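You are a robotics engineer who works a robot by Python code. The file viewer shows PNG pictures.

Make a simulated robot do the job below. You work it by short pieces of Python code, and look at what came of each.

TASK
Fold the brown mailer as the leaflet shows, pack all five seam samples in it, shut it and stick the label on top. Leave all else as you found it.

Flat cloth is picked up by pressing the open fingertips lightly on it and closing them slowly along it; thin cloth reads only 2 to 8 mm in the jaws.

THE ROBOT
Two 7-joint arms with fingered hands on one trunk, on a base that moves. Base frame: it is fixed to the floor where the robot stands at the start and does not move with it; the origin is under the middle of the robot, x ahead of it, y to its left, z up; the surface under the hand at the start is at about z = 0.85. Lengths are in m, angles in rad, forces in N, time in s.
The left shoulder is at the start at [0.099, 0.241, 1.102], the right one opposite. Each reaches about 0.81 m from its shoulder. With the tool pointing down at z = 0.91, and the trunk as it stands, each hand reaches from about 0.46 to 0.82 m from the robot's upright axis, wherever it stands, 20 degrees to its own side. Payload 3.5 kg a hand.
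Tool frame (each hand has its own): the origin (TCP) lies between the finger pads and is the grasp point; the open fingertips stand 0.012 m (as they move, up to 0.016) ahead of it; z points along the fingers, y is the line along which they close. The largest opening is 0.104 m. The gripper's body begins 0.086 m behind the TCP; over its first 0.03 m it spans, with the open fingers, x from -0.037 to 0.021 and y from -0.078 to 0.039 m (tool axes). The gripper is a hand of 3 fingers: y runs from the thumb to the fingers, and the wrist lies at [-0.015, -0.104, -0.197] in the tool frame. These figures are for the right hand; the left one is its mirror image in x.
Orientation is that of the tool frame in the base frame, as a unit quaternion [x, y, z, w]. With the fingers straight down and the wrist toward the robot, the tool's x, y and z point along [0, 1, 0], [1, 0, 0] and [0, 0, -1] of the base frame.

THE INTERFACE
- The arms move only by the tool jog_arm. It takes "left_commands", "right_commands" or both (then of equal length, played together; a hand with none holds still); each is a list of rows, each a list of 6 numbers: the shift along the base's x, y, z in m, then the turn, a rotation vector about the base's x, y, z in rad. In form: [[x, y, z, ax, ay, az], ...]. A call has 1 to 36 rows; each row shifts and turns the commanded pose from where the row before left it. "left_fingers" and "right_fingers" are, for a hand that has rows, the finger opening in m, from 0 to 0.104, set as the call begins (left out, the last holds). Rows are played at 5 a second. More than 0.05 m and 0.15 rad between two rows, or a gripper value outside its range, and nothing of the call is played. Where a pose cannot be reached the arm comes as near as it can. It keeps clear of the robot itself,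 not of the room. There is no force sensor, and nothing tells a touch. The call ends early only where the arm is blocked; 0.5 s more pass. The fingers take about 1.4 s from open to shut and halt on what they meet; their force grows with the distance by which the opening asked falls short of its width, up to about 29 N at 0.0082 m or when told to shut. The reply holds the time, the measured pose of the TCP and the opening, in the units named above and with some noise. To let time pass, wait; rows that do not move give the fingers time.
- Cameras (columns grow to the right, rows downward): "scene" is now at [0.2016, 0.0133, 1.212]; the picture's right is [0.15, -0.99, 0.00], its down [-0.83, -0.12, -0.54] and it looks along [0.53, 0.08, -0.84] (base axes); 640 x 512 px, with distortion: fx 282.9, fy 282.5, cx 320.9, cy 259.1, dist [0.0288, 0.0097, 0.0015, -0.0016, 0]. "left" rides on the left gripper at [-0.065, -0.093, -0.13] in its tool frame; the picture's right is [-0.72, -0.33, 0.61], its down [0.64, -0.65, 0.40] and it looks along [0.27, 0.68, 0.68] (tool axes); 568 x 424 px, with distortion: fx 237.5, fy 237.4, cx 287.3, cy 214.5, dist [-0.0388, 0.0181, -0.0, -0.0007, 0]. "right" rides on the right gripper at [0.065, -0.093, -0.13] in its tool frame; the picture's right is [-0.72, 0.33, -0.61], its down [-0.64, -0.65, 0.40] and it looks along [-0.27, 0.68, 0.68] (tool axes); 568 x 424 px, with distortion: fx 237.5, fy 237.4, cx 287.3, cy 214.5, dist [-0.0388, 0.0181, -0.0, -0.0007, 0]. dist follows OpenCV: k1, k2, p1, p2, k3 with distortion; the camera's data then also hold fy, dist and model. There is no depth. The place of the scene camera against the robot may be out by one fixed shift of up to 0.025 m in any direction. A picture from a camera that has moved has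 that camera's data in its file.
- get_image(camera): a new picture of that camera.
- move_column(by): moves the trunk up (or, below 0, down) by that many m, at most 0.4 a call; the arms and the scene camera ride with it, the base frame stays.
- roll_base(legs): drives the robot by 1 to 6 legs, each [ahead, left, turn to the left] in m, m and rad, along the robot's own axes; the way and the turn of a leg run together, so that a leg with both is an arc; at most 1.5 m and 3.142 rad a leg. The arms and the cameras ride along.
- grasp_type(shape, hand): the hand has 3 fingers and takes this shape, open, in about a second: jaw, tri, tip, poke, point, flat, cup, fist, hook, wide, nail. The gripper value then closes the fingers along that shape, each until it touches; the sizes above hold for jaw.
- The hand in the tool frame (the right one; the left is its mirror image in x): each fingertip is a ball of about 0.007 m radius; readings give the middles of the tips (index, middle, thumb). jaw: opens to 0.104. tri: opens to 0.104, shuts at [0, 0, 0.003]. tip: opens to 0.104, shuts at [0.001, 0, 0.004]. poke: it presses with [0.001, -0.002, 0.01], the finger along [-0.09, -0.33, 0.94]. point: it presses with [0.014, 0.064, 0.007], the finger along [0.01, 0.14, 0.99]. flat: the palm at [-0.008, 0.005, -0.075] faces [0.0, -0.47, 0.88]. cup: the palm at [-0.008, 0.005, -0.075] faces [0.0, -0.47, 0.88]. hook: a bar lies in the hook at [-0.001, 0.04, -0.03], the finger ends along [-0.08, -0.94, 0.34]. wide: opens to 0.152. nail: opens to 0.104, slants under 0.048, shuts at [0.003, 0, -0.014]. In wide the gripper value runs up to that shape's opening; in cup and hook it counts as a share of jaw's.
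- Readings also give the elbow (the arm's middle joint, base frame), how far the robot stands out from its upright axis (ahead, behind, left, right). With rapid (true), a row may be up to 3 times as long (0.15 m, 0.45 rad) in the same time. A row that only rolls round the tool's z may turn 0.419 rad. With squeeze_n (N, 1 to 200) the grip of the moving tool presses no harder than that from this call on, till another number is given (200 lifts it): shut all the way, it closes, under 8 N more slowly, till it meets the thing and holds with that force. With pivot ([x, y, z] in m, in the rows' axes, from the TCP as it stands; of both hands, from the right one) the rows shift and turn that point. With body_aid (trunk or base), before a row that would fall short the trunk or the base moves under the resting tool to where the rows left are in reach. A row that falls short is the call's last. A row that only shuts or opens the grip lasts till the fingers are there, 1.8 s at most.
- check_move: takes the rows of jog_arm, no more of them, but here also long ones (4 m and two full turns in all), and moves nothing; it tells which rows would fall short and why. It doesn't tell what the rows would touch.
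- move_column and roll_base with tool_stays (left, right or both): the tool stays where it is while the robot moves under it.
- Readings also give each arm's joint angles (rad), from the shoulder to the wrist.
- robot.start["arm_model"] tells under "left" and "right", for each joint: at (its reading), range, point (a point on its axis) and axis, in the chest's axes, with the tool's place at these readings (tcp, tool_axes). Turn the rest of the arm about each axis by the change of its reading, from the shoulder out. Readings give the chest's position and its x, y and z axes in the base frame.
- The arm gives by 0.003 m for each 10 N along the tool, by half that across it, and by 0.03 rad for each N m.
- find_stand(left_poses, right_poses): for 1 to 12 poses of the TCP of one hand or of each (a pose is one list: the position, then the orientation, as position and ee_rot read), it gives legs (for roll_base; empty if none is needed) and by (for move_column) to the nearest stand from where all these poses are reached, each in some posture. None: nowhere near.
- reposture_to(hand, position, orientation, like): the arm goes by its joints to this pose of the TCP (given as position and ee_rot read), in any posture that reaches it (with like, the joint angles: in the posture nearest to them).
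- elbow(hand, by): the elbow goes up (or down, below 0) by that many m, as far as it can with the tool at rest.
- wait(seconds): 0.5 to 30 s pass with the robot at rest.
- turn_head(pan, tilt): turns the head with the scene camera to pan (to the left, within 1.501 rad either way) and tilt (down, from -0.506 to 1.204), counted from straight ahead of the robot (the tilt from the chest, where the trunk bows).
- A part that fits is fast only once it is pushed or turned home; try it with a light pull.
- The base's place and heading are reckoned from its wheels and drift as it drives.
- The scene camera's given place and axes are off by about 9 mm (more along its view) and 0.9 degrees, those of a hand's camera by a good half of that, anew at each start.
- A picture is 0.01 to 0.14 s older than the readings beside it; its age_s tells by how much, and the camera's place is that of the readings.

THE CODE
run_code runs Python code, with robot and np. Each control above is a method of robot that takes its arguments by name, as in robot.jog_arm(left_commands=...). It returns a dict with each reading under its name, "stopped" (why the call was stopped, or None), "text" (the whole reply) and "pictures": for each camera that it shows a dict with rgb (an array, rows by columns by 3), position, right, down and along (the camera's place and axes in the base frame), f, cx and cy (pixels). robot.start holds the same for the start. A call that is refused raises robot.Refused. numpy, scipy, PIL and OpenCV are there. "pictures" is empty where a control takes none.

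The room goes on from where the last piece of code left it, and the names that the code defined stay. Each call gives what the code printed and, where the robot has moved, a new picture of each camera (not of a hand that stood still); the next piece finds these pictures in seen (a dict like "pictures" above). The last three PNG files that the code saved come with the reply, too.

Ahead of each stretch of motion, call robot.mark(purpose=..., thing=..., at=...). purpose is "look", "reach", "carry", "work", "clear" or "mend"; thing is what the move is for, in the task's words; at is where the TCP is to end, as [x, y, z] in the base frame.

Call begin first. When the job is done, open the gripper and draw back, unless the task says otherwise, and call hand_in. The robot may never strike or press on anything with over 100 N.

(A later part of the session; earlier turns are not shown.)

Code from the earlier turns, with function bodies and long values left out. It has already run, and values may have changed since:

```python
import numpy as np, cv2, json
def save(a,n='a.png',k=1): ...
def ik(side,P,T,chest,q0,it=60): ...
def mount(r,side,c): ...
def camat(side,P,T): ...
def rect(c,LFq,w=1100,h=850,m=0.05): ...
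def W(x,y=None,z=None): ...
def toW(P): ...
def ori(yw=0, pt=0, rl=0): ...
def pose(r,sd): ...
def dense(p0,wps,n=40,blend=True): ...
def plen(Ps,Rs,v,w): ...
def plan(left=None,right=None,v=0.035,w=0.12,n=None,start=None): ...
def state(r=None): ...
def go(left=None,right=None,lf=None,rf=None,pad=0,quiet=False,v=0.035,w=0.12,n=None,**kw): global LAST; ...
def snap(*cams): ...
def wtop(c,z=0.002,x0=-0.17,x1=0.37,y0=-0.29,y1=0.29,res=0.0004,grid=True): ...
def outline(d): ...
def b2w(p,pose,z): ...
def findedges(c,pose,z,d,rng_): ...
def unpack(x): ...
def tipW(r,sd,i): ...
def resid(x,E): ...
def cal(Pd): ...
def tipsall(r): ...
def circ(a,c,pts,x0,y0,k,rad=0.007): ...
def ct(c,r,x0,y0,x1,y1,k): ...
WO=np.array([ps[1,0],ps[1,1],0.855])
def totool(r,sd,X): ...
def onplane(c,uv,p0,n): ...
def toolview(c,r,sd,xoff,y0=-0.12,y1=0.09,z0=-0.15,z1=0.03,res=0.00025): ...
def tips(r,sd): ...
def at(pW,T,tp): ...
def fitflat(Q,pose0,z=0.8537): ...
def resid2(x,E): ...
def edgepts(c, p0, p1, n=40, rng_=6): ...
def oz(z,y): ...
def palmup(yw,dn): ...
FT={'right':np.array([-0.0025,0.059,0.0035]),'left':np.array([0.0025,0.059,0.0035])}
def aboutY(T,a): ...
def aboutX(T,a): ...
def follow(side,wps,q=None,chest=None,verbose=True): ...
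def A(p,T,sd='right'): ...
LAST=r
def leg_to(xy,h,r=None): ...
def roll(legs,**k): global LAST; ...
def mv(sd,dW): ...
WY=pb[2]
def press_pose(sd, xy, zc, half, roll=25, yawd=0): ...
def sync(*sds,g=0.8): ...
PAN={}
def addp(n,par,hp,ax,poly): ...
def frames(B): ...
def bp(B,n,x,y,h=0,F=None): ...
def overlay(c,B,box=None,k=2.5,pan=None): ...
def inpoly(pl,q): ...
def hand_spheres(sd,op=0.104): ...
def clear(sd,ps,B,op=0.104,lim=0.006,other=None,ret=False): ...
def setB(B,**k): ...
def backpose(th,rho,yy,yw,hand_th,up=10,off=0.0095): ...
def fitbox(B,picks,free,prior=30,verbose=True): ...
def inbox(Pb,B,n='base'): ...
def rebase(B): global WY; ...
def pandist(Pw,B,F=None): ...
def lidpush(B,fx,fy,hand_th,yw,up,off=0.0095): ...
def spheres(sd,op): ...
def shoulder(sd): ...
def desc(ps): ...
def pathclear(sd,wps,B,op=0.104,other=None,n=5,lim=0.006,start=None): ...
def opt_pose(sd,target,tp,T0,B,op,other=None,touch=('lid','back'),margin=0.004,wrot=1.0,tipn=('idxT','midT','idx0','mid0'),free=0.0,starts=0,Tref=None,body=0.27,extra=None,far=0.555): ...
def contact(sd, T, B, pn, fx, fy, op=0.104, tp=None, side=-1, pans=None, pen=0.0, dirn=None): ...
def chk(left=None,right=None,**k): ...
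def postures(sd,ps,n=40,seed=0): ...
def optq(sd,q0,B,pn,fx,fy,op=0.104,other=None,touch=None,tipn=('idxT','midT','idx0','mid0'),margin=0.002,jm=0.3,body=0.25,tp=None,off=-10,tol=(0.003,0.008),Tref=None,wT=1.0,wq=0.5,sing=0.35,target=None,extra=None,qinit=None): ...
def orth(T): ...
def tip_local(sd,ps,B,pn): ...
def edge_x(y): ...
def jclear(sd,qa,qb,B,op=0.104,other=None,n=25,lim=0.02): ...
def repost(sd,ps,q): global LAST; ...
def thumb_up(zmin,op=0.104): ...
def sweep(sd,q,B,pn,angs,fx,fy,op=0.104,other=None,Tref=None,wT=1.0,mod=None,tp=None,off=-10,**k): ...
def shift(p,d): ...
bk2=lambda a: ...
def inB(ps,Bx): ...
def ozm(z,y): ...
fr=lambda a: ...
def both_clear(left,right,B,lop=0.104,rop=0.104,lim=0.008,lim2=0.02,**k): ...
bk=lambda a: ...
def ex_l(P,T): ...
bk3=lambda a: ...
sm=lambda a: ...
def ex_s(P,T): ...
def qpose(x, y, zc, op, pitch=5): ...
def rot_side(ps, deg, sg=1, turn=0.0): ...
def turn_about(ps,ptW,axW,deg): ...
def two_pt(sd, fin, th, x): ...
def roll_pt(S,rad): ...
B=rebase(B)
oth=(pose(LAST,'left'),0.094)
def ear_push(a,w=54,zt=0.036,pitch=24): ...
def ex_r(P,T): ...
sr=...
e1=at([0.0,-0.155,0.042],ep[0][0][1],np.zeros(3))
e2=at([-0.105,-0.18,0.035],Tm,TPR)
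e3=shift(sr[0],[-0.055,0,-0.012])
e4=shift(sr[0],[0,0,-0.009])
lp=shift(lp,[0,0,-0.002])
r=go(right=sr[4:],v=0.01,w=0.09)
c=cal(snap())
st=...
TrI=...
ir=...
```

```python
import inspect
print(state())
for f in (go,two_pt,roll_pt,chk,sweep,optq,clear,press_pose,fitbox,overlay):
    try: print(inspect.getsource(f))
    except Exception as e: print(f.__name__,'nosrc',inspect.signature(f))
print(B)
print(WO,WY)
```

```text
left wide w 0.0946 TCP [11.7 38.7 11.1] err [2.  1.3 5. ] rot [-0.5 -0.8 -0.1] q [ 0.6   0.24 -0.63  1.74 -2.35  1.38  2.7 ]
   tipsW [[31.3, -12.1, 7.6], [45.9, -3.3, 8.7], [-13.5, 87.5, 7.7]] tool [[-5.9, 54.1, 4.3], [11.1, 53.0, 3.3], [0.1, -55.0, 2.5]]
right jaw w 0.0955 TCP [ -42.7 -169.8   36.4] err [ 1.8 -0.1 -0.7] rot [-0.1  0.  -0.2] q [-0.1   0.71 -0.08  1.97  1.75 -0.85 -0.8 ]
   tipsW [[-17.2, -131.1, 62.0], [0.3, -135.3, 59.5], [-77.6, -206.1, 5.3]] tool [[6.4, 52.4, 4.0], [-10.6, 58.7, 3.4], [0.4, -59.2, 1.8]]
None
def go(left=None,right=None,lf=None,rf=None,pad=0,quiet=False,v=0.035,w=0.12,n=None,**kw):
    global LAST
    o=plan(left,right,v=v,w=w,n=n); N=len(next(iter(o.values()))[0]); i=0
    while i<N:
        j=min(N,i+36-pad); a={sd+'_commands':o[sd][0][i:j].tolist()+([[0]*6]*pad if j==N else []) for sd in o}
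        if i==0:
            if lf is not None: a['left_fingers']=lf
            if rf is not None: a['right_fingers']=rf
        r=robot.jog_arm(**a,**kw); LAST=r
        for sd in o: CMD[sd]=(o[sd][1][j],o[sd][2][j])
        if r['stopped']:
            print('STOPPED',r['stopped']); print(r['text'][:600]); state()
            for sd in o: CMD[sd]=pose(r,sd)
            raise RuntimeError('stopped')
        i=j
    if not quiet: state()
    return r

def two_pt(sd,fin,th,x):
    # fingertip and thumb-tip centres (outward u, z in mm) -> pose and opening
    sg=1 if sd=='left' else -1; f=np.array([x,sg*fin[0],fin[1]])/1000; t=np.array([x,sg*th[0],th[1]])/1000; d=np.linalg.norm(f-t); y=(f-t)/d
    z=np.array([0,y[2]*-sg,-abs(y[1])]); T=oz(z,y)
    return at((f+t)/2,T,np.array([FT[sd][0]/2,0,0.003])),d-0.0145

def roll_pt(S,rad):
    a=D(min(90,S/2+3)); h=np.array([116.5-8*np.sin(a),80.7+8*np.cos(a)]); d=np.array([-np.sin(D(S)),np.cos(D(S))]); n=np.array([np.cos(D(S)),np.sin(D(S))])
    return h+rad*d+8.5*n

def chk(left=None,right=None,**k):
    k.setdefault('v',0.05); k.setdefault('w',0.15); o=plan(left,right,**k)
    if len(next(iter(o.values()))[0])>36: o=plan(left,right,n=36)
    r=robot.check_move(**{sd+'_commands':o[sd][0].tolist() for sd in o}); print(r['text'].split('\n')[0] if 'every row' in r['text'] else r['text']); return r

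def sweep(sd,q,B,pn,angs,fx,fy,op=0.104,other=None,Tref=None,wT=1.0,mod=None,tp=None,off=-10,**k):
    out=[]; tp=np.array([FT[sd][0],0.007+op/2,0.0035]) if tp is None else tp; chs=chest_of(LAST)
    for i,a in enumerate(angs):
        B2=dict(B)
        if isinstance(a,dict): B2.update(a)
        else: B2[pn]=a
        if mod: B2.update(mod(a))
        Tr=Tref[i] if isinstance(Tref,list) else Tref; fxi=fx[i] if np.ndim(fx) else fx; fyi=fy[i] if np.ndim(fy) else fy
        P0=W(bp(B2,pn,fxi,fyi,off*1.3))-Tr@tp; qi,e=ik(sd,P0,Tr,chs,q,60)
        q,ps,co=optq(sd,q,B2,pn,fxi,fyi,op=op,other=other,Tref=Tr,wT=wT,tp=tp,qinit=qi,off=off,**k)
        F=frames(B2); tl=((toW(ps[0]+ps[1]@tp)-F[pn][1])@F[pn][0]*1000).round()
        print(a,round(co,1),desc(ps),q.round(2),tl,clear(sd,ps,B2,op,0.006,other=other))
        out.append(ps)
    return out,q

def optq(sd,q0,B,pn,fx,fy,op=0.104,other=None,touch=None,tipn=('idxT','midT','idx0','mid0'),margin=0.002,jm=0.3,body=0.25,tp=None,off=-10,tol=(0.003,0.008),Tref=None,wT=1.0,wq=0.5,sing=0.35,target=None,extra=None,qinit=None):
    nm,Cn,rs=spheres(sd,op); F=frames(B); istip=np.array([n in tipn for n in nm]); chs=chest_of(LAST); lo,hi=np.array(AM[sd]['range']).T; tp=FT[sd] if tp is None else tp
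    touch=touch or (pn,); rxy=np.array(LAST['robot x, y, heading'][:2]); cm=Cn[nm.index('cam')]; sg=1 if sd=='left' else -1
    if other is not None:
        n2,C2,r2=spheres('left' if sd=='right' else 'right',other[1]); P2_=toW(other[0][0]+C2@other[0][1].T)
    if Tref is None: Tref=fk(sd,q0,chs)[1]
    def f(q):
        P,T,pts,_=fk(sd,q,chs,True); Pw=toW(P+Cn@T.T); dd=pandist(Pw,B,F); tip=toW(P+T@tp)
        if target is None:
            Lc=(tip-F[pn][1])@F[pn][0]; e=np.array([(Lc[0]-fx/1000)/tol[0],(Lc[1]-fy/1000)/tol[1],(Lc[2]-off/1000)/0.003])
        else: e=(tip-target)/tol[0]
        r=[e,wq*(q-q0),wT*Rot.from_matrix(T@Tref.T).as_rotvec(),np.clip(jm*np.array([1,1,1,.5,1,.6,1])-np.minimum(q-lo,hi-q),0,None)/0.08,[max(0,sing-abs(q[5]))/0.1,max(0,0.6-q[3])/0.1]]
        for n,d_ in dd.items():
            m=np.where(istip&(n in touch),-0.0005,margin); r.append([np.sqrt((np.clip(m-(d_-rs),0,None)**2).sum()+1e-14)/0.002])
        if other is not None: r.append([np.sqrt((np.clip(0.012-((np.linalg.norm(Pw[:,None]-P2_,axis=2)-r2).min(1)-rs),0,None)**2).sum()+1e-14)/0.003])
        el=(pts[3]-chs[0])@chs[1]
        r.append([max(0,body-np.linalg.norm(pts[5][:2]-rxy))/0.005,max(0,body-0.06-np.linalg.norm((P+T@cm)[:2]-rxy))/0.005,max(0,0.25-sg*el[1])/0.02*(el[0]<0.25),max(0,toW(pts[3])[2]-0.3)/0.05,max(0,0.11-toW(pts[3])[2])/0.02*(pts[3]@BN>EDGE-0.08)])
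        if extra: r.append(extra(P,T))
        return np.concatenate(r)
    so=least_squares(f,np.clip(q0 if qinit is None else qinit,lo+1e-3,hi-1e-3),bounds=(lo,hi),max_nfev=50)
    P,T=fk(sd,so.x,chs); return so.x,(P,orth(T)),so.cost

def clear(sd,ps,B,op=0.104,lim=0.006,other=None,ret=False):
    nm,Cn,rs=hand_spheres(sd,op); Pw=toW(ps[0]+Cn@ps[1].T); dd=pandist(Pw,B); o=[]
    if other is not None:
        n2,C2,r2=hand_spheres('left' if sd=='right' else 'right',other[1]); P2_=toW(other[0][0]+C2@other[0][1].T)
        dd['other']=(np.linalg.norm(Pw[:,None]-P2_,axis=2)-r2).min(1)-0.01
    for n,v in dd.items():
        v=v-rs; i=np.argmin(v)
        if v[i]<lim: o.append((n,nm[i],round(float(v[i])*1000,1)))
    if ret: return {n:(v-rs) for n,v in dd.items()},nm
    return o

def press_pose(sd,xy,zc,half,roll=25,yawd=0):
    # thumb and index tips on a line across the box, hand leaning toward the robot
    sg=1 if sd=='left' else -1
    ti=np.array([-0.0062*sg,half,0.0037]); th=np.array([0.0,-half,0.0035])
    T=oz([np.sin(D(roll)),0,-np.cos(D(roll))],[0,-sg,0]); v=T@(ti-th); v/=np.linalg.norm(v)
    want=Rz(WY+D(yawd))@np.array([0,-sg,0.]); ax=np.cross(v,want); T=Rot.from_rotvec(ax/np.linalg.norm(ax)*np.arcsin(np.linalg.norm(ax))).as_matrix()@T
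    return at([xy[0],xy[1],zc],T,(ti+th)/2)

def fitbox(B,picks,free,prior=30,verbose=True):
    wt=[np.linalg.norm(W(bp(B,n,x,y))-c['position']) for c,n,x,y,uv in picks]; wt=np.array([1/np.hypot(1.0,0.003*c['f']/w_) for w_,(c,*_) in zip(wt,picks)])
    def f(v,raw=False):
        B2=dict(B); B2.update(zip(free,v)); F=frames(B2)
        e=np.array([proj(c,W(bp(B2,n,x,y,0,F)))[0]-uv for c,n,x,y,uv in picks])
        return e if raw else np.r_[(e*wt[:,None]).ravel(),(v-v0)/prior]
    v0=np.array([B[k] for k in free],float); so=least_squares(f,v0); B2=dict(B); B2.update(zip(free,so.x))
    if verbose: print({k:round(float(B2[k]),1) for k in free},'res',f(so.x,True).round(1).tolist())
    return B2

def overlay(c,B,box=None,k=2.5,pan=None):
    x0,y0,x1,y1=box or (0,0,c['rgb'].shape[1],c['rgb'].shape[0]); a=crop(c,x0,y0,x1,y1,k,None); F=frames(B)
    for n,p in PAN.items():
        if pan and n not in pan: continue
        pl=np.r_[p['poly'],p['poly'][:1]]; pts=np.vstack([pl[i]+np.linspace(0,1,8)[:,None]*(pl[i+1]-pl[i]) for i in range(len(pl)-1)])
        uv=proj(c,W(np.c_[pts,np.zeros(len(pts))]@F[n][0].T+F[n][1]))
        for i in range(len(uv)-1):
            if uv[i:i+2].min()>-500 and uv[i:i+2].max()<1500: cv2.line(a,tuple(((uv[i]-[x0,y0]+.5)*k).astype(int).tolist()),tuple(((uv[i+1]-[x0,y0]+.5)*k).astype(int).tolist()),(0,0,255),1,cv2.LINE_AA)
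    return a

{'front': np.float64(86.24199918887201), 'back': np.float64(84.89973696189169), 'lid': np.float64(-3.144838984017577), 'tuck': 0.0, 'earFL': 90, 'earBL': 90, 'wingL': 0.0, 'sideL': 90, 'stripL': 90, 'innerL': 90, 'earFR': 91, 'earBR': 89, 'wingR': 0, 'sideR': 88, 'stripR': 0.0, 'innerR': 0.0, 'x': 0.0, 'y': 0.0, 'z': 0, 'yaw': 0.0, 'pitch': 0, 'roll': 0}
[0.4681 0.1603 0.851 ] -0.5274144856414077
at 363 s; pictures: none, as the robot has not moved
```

```python
c=cal(snap())
for p in ir: print(desc(p), (toW(p[0]+p[1]@np.array([FT['right'][0],0.059,0.0035]))*1000).round())
save(overlay(c['scene'],B,None,1.8),'a',1) if False else None
```

```text
('P', [-25.0, -173.0, 63.0], 'z', [-0.02, 0.61, -0.79], 'y', [0.32, 0.76, 0.57]) [  -4. -127.   94.]
('P', [-11.0, -165.0, 90.0], 'z', [-0.01, 0.6, -0.8], 'y', [0.14, 0.79, 0.59]) [   0. -117.  122.]
('P', [-1.0, -144.0, 105.0], 'z', [0.0, 0.6, -0.8], 'y', [0.0, 0.8, 0.6]) [  2. -95. 138.]
('P', [-0.0, -120.0, 98.0], 'z', [-0.0, 0.6, -0.8], 'y', [-0.0, 0.8, 0.6]) [  2. -71. 130.]
('P', [-0.0, -108.0, 81.0], 'z', [-0.0, 0.59, -0.81], 'y', [0.0, 0.81, 0.59]) [  2. -58. 113.]
at 366 s; pictures: none, as the robot has not moved
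```

```python
save(overlay(c['scene'],B,None,1.8),'a.png'); save(c['right']['rgb'],'b.png',1.8); save(c['left']['rgb'],'c.png',1.8)
print(PAN.keys())
print({n:{k:(np.round(v,4).tolist() if not isinstance(v,str) and v is not None else v) for k,v in p.items()} for n,p in PAN.items() if not n.endswith('L')})
```

```text
dict_keys(['base', 'front', 'back', 'lid', 'tuck', 'earFL', 'earBL', 'wingL', 'sideL', 'stripL', 'innerL', 'earFR', 'earBR', 'wingR', 'sideR', 'stripR', 'innerR'])
{'base': {'par': None, 'hp': [0.0, 0.0, 0.0], 'ax': [0.0, 0.0, 0.0], 'poly': [[-0.076, -0.1165], [0.076, -0.1165], [0.076, 0.1165], [-0.076, 0.1165]]}, 'front': {'par': 'base', 'hp': [-0.076, 0.0, 0.0], 'ax': [0.0, 1.0, 0.0], 'poly': [[-0.076, -0.113], [-0.153, -0.113], [-0.153, -0.0107], [-0.148, -0.0093], [-0.1443, -0.0054], [-0.143, 0.0], [-0.1443, 0.0053], [-0.148, 0.0093], [-0.153, 0.0107], [-0.153, 0.113], [-0.076, 0.113]]}, 'back': {'par': 'base', 'hp': [0.076, 0.0, 0.0], 'ax': [0.0, -1.0, 0.0], 'poly': [[0.076, -0.113], [0.153, -0.113], [0.153, 0.113], [0.076, 0.113]]}, 'lid': {'par': 'back', 'hp': [0.153, 0.0, 0.0], 'ax': [0.0, -1.0, 0.0], 'poly': [[0.153, -0.106], [0.301, -0.106], [0.301, 0.106], [0.153, 0.106]]}, 'tuck': {'par': 'lid', 'hp': [0.301, 0.0, 0.0], 'ax': [0.0, -1.0, 0.0], 'poly': [[0.301, -0.102], [0.355, -0.102], [0.366, -0.097], [0.372, -0.085], [0.372, 0.085], [0.366, 0.097], [0.355, 0.102], [0.301, 0.102]]}, 'earFR': {'par': 'front', 'hp': [0.0, -0.113, 0.0], 'ax': [-1.0, 0.0, 0.0], 'poly': [[-0.0785, -0.113], [-0.0785, -0.183], [-0.082, -0.1865], [-0.135, -0.1865], [-0.1485, -0.16], [-0.151, -0.113]]}, 'earBR': {'par': 'back', 'hp': [0.0, -0.113, 0.0], 'ax': [-1.0, 0.0, 0.0], 'poly': [[0.0785, -0.113], [0.0785, -0.183], [0.082, -0.1865], [0.135, -0.1865], [0.1485, -0.16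], [0.151, -0.113]]}, 'wingR': {'par': 'lid', 'hp': [0.0, -0.106, 0.0], 'ax': [-1.0, 0.0, 0.0], 'poly': [[0.155, -0.106], [0.16, -0.121], [0.169, -0.136], [0.181, -0.149], [0.197, -0.162], [0.216, -0.1747], [0.271, -0.1747], [0.294, -0.106]]}, 'sideR': {'par': 'base', 'hp': [0.0, -0.1165, 0.0], 'ax': [-1.0, 0.0, 0.0], 'poly': [[-0.077, -0.1165], [-0.077, -0.195], [0.077, -0.195], [0.077, -0.1165]]}, 'stripR': {'par': 'sideR', 'hp': [0.0, -0.195, 0.0], 'ax': [-1.0, 0.0, 0.0], 'poly': [[-0.073, -0.195], [-0.073, -0.203], [0.073, -0.203], [0.073, -0.195]]}, 'innerR': {'par': 'stripR', 'hp': [0.0, -0.203, 0.0], 'ax': [-1.0, 0.0, 0.0], 'poly': [[-0.073, -0.203], [-0.07, -0.278], [0.07, -0.278], [0.073, -0.203]]}}
at 366 s; pictures: a.png, b.png, c.png
```

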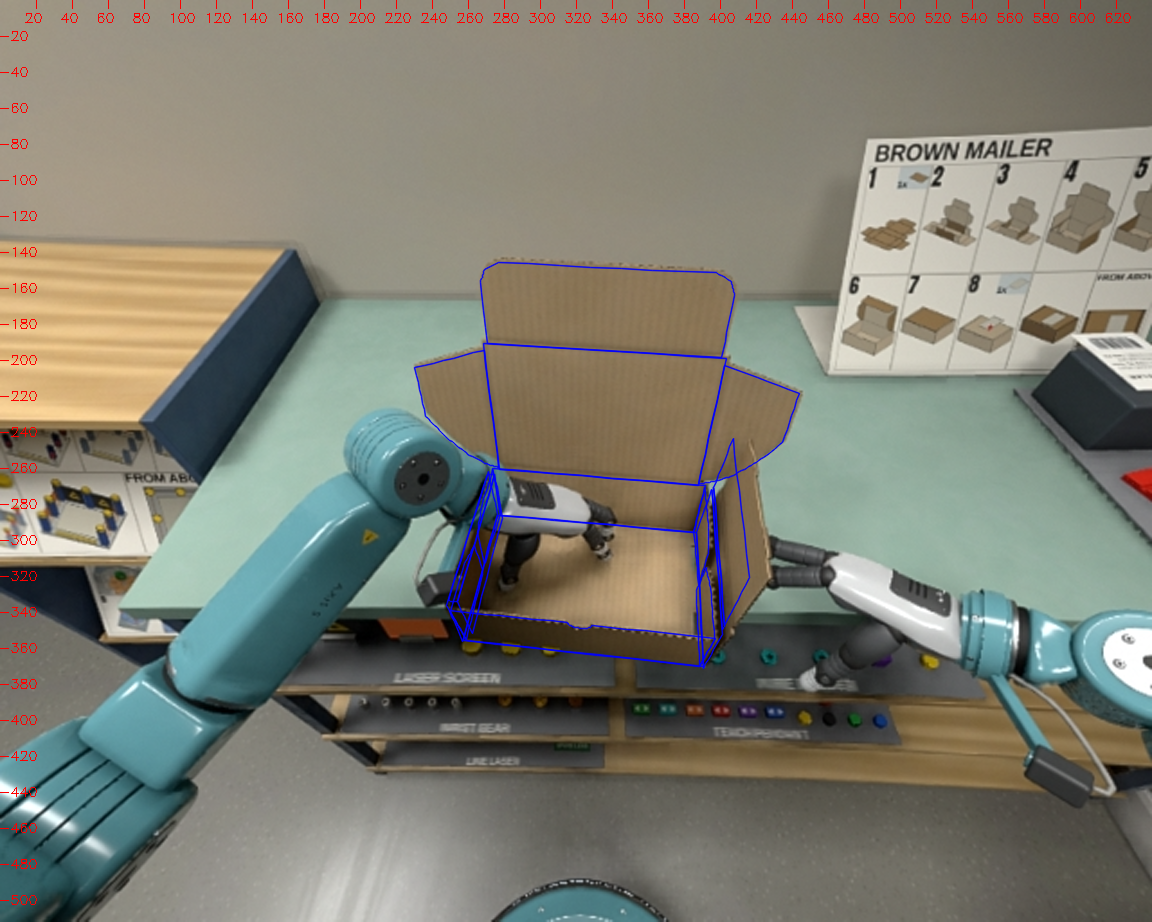

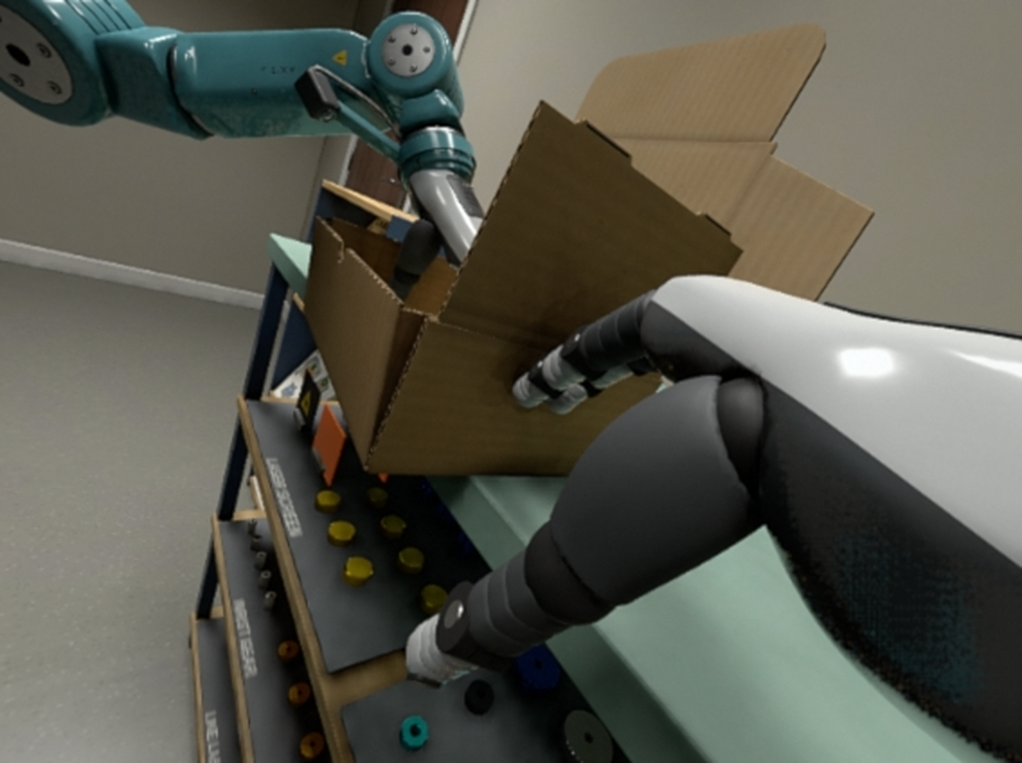

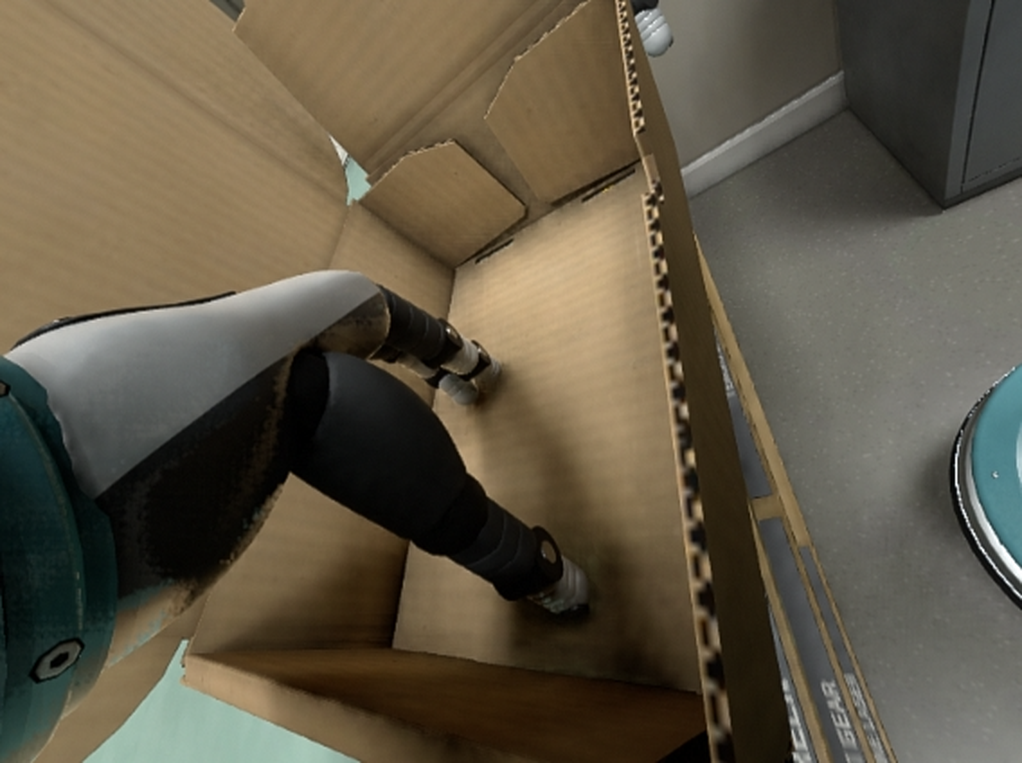

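```python
robot.mark(purpose='work',thing='right inner wall of the mailer',at=ir[3][0].tolist())
r=go(right=ir[:4],v=0.011,w=0.08)
c=cal(snap())
save(overlay(c['scene'],setB(B,sideR=90,stripR=25,innerR=26),(220,140,520,420),3.5),'a.png'); save(c['right']['rgb'],'b.png',1.8); save(c['left']['rgb'],'c.png',1.8)
```

```text
left wide w 0.0946 TCP [11.6 38.8 11.1] err [2.  1.4 5. ] rot [-0.5 -0.8 -0.1] q [ 0.6   0.24 -0.63  1.74 -2.35  1.38  2.7 ]
   tipsW [[31.3, -12.0, 7.6], [45.9, -3.2, 8.7], [-13.5, 87.6, 7.7]] tool [[-5.9, 54.1, 4.3], [11.1, 53.0, 3.3], [0.1, -55.0, 2.5]]
right jaw w 0.0962 TCP [   0.1 -121.1   98.3] err [ 0.6 -0.7  0.7] rot [ 0.2 -0.1 -0.1] q [ 0.39  0.62 -0.26  1.76  1.85 -1.24 -1.17]
   tipsW [[-5.6, -73.5, 132.2], [11.3, -70.1, 131.7], [-0.4, -167.2, 61.1]] tool [[5.8, 58.4, 1.7], [-11.1, 60.8, 4.2], [0.4, -59.2, 1.8]]
at 371 s; pictures: scene, right, a.png, b.png, c.png
```

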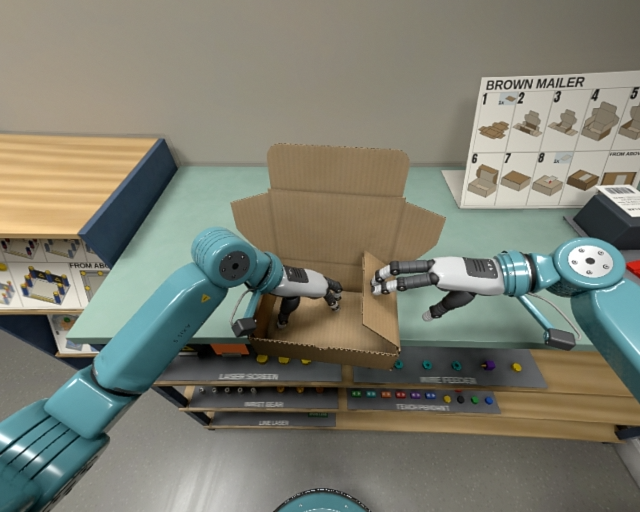

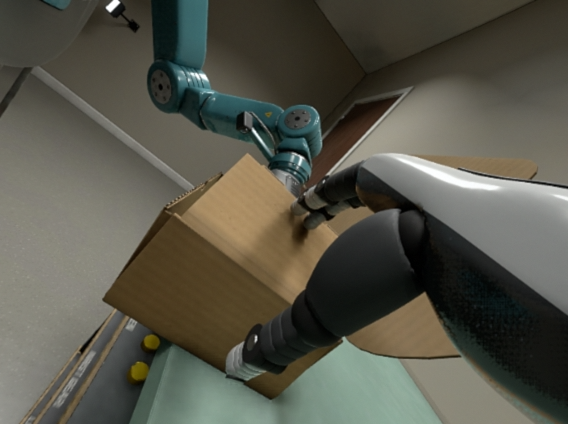

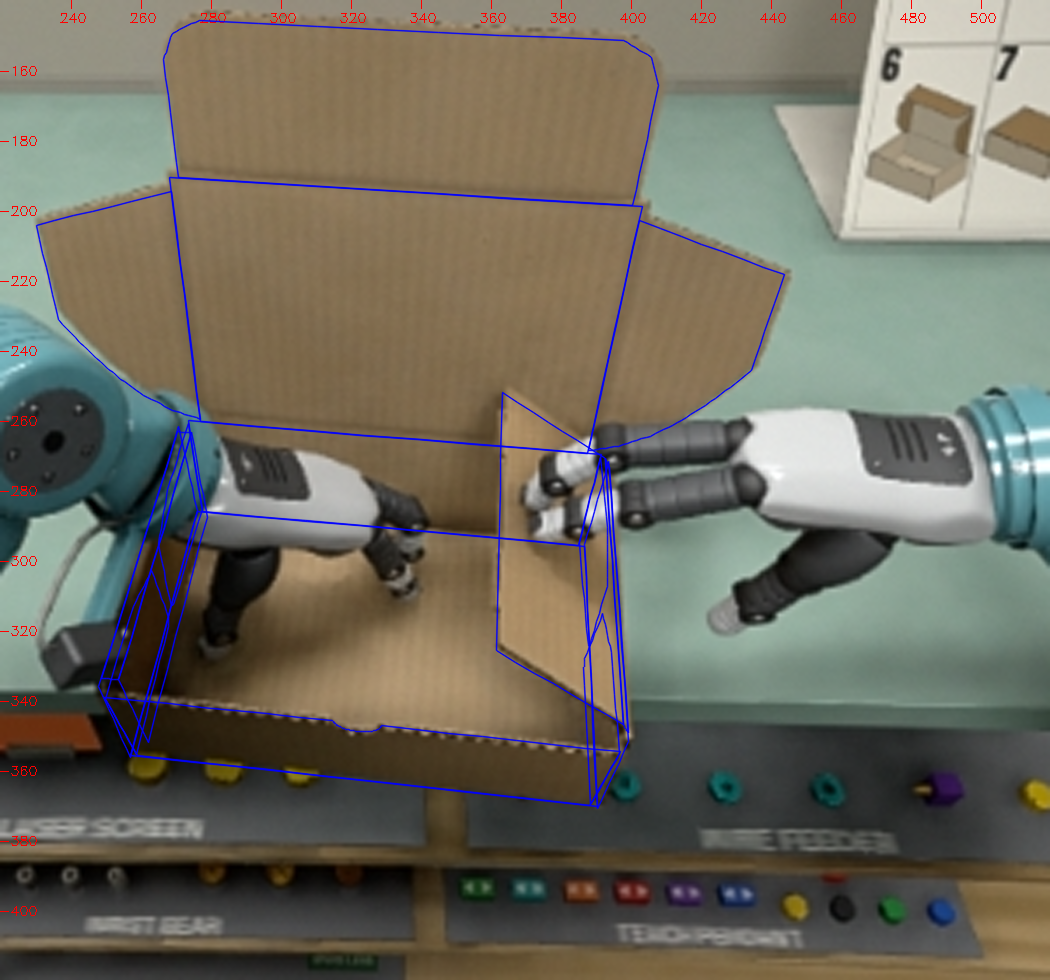

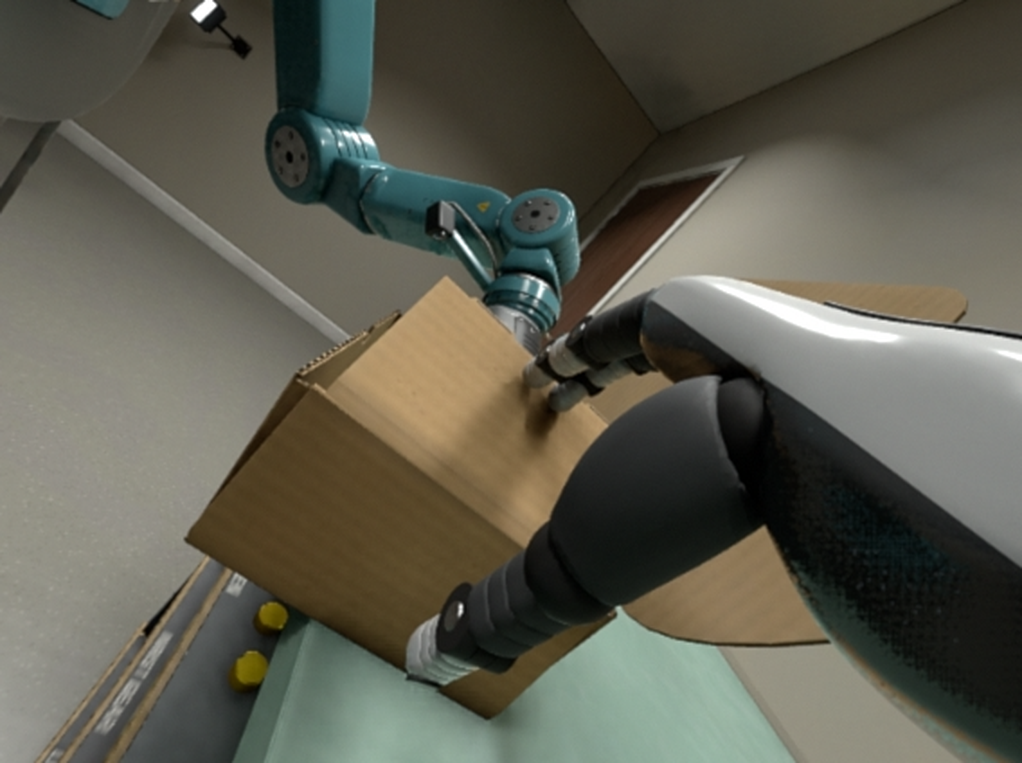

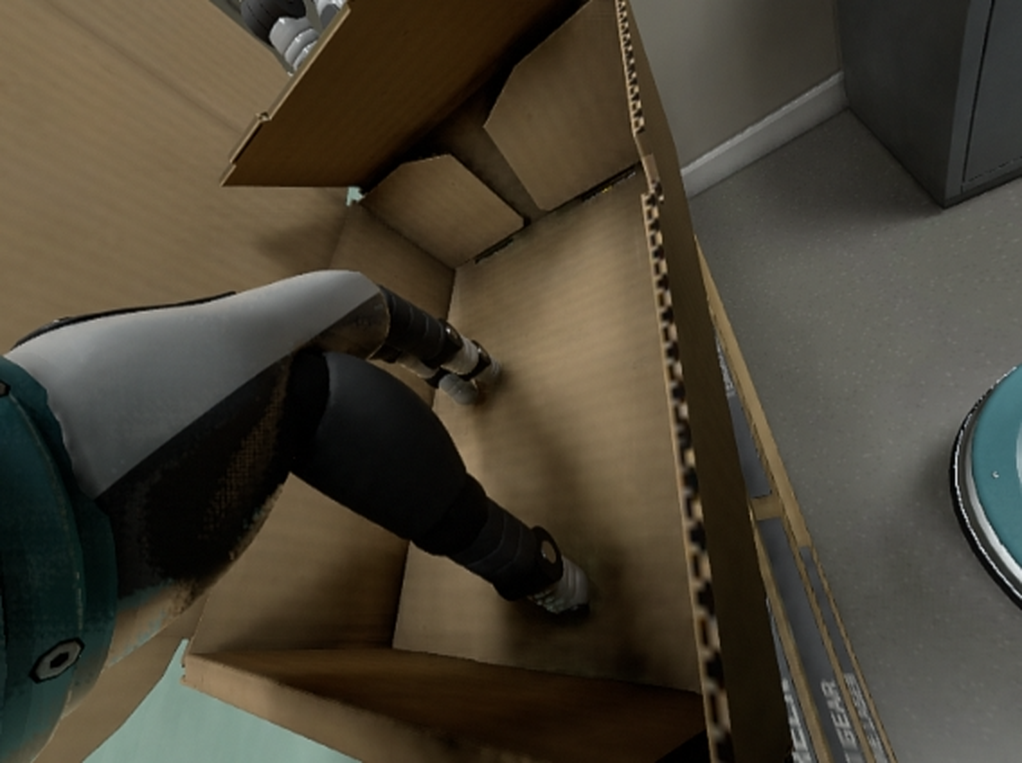

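```python
B=setB(B,sideR=90,stripR=25,innerR=26)
RL=[((73,112),(168,42)),((54,96),(140,33)),((54.5,68.6),(128,35))]
steps=[two_pt('right',f,t,0.0) for f,t in RL]+[two_pt('right',roll_pt(S,rad),(128,35),0.0) for S,rad in ((127,56),(139,55),(151,53),(162,52))]
for ps,op in steps: print(desc(ps),round(op,4),clear('right',ps,B,op,0.004,other=oth))
lm=pose(LAST,'left')
for S in (70,90,105,120,135):
    B2=setB(B,stripR=min(90,S/2+3),innerR=S-min(90,S/2+3))
    d,nm=clear('left',lm,B2,0.094,ret=True); i=np.argmin(d['innerR']); print(S,nm[i],round(d['innerR'][i]*1000,1))
chk(right=[s[0] for s in steps],v=0.02,w=0.12)
```

```text
('P', [-1.0, -122.0, 79.0], 'z', [-0.0, 0.59, -0.81], 'y', [-0.0, 0.81, 0.59]) 0.1035 [('innerR', 'idx0', -7.5)]
('P', [-1.0, -99.0, 67.0], 'z', [0.0, 0.59, -0.81], 'y', [0.0, 0.81, 0.59]) 0.0921 [('innerR', 'idx1', -9.0)]
('P', [-1.0, -92.0, 55.0], 'z', [-0.0, 0.42, -0.91], 'y', [-0.0, 0.91, 0.42]) 0.0663 [('sideR', 'thT', 2.0), ('innerR', 'mid2', -9.7)]
('P', [-1.0, -95.0, 49.0], 'z', [0.0, 0.3, -0.95], 'y', [0.0, 0.95, 0.3]) 0.0576 [('sideR', 'thT', 1.9), ('innerR', 'mid2', -9.4)]
('P', [-1.0, -98.0, 44.0], 'z', [0.0, 0.19, -0.98], 'y', [-0.0, 0.98, 0.19]) 0.0483 [('sideR', 'thT', 1.8), ('innerR', 'mid2', -9.3)]
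('P', [-1.0, -102.0, 41.0], 'z', [-0.0, 0.1, -1.0], 'y', [0.0, 1.0, 0.1]) 0.0382 [('sideR', 'thT', 1.8), ('innerR', 'mid2', -9.9)]
('P', [-1.0, -106.0, 38.0], 'z', [-0.0, -0.01, -1.0], 'y', [0.0, 1.0, -0.01]) 0.0291 [('sideR', 'thT', 1.7), ('innerR', 'palm0', -10.2)]
70 palm0 45.9
90 idx2 32.2
105 idx2 26.2
120 idx1 26.5
135 idx1 33.3
every row is in reach
at 374 s; pictures: scene
```

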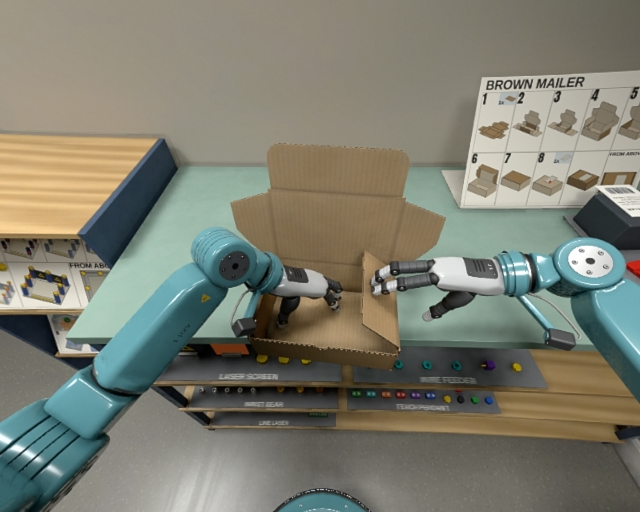

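```python
robot.mark(purpose='work',thing='right inner wall of the mailer',at=steps[3][0][0].tolist())
for ps,op in steps[:4]:
    r=go(right=[ps],rf=min(op,0.104),n=3,quiet=True)
state()
c=cal(snap())
save(overlay(c['scene'],setB(B,sideR=90,stripR=66,innerR=61),(220,200,480,420),4),'a.png'); save(c['right']['rgb'],'b.png',1.8); save(c['left']['rgb'],'c.png',1.8)
```

```text
left wide w 0.0947 TCP [11.6 38.8 11.1] err [2.  1.4 5. ] rot [-0.5 -0.8 -0.1] q [ 0.6   0.24 -0.63  1.74 -2.35  1.38  2.7 ]
   tipsW [[31.3, -12.0, 7.6], [45.9, -3.2, 8.7], [-13.5, 87.6, 7.7]] tool [[-5.9, 54.1, 4.3], [11.1, 53.0, 3.3], [0.1, -55.0, 2.5]]
right jaw w 0.0539 TCP [ -0.4 -93.9  49.5] err [0.8 0.6 0.7] rot [-0.3 -0.2 -0.1] q [ 0.53  0.6  -0.51  1.81  1.47 -1.24 -0.91]
   tipsW [[-6.5, -59.6, 55.9], [11.4, -58.3, 57.4], [-0.7, -124.9, 36.8]] tool [[6.1, 34.7, 4.2], [-11.8, 36.4, 3.2], [0.3, -33.3, 2.8]]
at 380 s; pictures: scene, right, a.png, b.png, c.png
```

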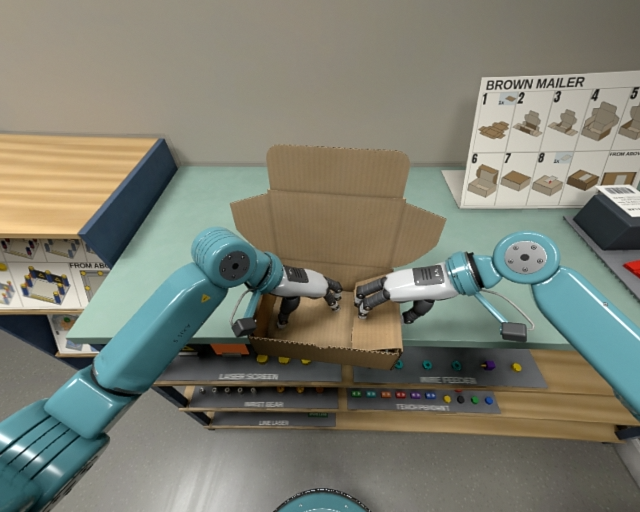

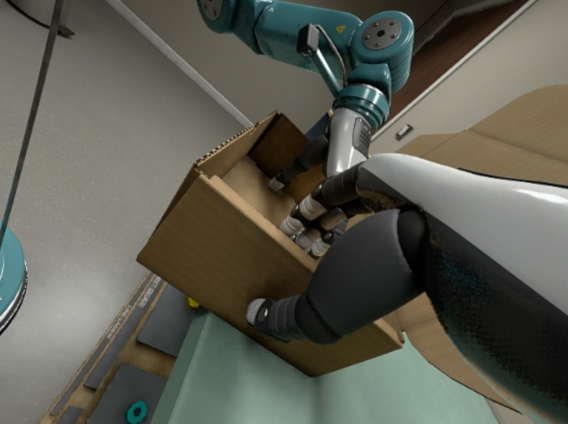

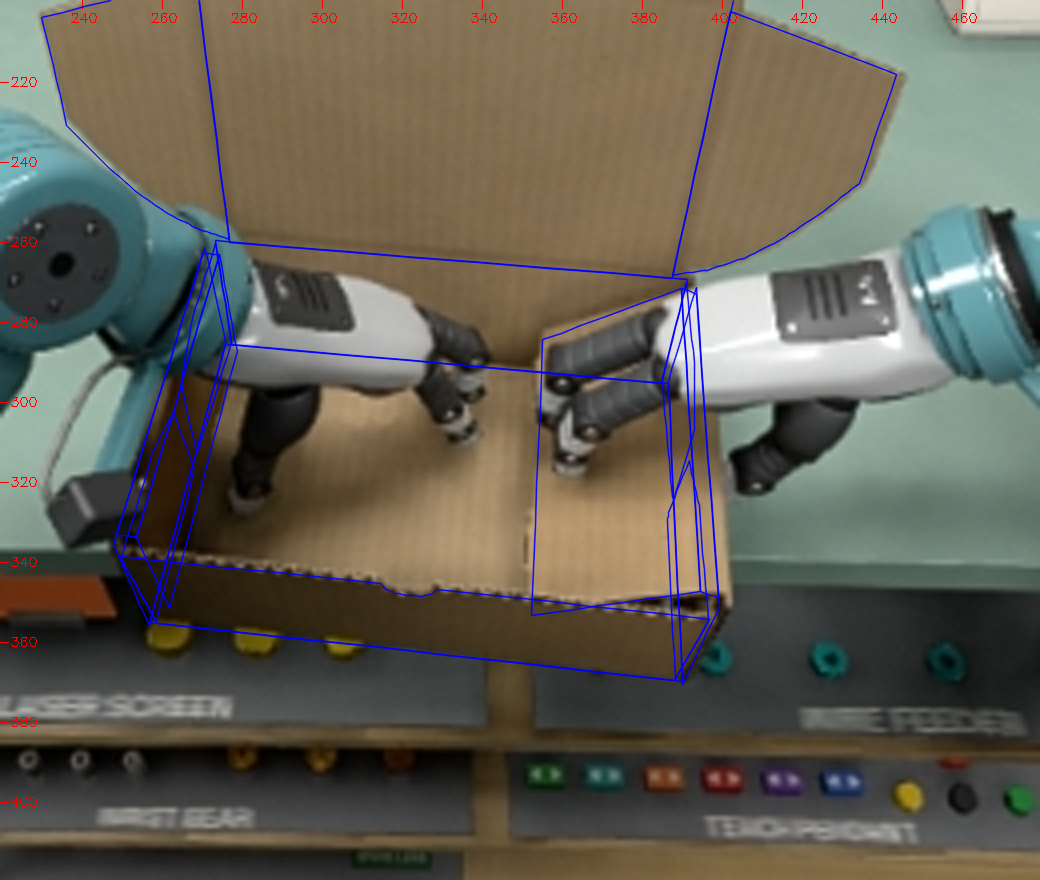

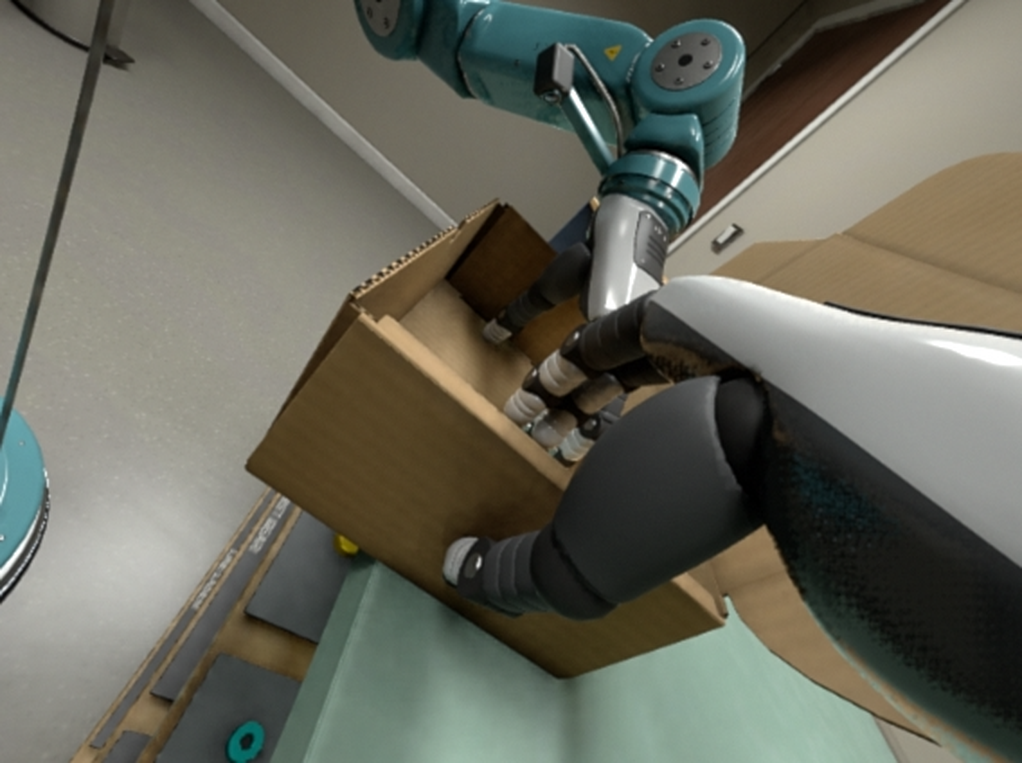

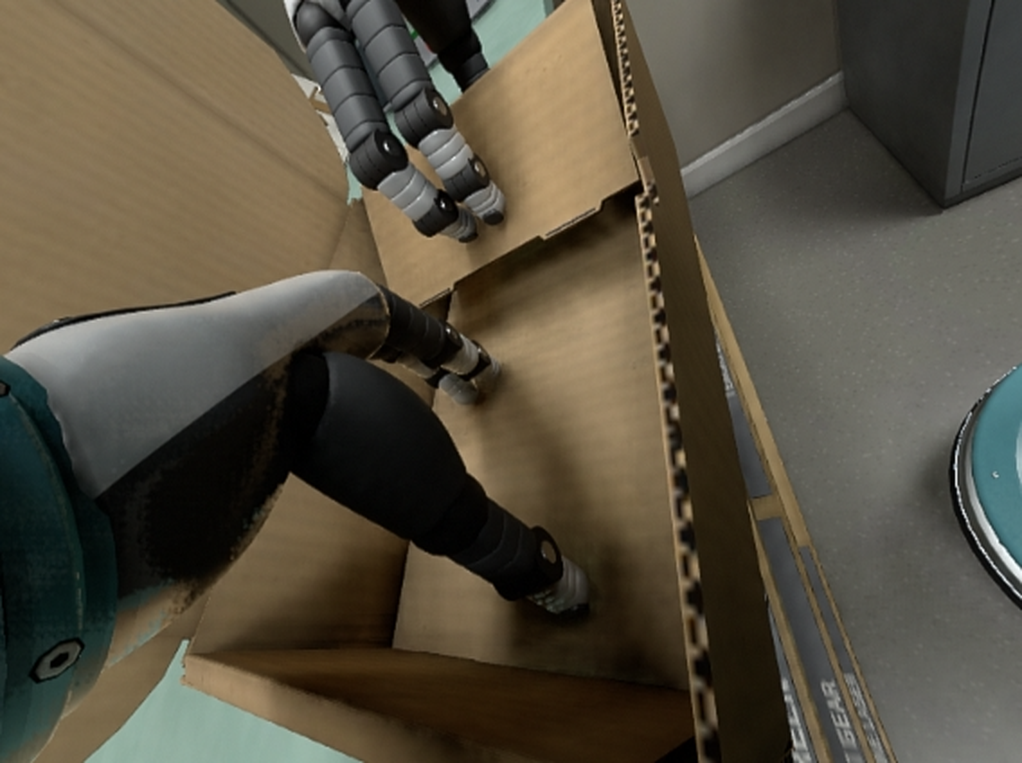

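```python
robot.mark(purpose='work',thing='right inner wall of the mailer',at=steps[-1][0][0].tolist())
for ps,op in steps[4:]:
    r=go(right=[ps],rf=op,n=2,quiet=True)
state()
r=go(right=[shift(steps[-1][0],[0,-0.004,-0.001])],rf=0.018,n=2)
c=cal(snap())
save(overlay(c['scene'],setB(B,sideR=90,stripR=88,innerR=85),(220,200,480,420),4),'a.png'); save(c['right']['rgb'],'b.png',1.8); save(c['left']['rgb'],'c.png',1.8)
```

```text
left wide w 0.0947 TCP [11.6 38.8 11.1] err [1.9 1.4 5. ] rot [-0.5 -0.8 -0.1] q [ 0.6   0.24 -0.63  1.74 -2.35  1.38  2.7 ]
   tipsW [[31.2, -12.0, 7.6], [45.8, -3.2, 8.7], [-13.6, 87.7, 7.7]] tool [[-5.9, 54.1, 4.3], [11.1, 53.0, 3.3], [0.1, -55.0, 2.5]]
right jaw w 0.0276 TCP [  -0.4 -105.9   38.3] err [0.9 0.2 0.4] rot [-0.2 -0.2 -0.3] q [ 0.69  0.58 -0.67  1.84  1.23 -1.4  -0.68]
   tipsW [[-6.3, -86.3, 35.3], [10.5, -87.5, 35.6], [-0.2, -123.0, 36.5]] tool [[6.0, 19.6, 2.8], [-10.8, 18.5, 2.6], [-0.3, -17.0, 2.0]]
left wide w 0.0946 TCP [11.8 38.8 11.1] err [2.2 1.4 5. ] rot [-0.5 -0.8 -0.1] q [ 0.6   0.24 -0.63  1.74 -2.35  1.38  2.7 ]
   tipsW [[31.5, -12.0, 7.6], [46.1, -3.2, 8.7], [-13.2, 88.7, 7.4]] tool [[-5.9, 54.1, 4.3], [11.1, 53.0, 3.3], [0.7, -55.9, 2.8]]
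right jaw w 0.0188 TCP [  -0.1 -111.1   35.6] err [ 1.1 -1.  -1.3] rot [-0.3 -0.1 -0.3] q [ 0.68  0.59 -0.66  1.84  1.24 -1.4  -0.68]
   tipsW [[-5.1, -99.8, 34.8], [11.0, -99.2, 34.1], [-0.5, -119.4, 35.2]] tool [[5.0, 11.3, 0.7], [-11.1, 12.0, 1.4], [0.3, -8.3, 0.5]]
at 385 s; pictures: scene, right, a.png, b.png, c.png
```

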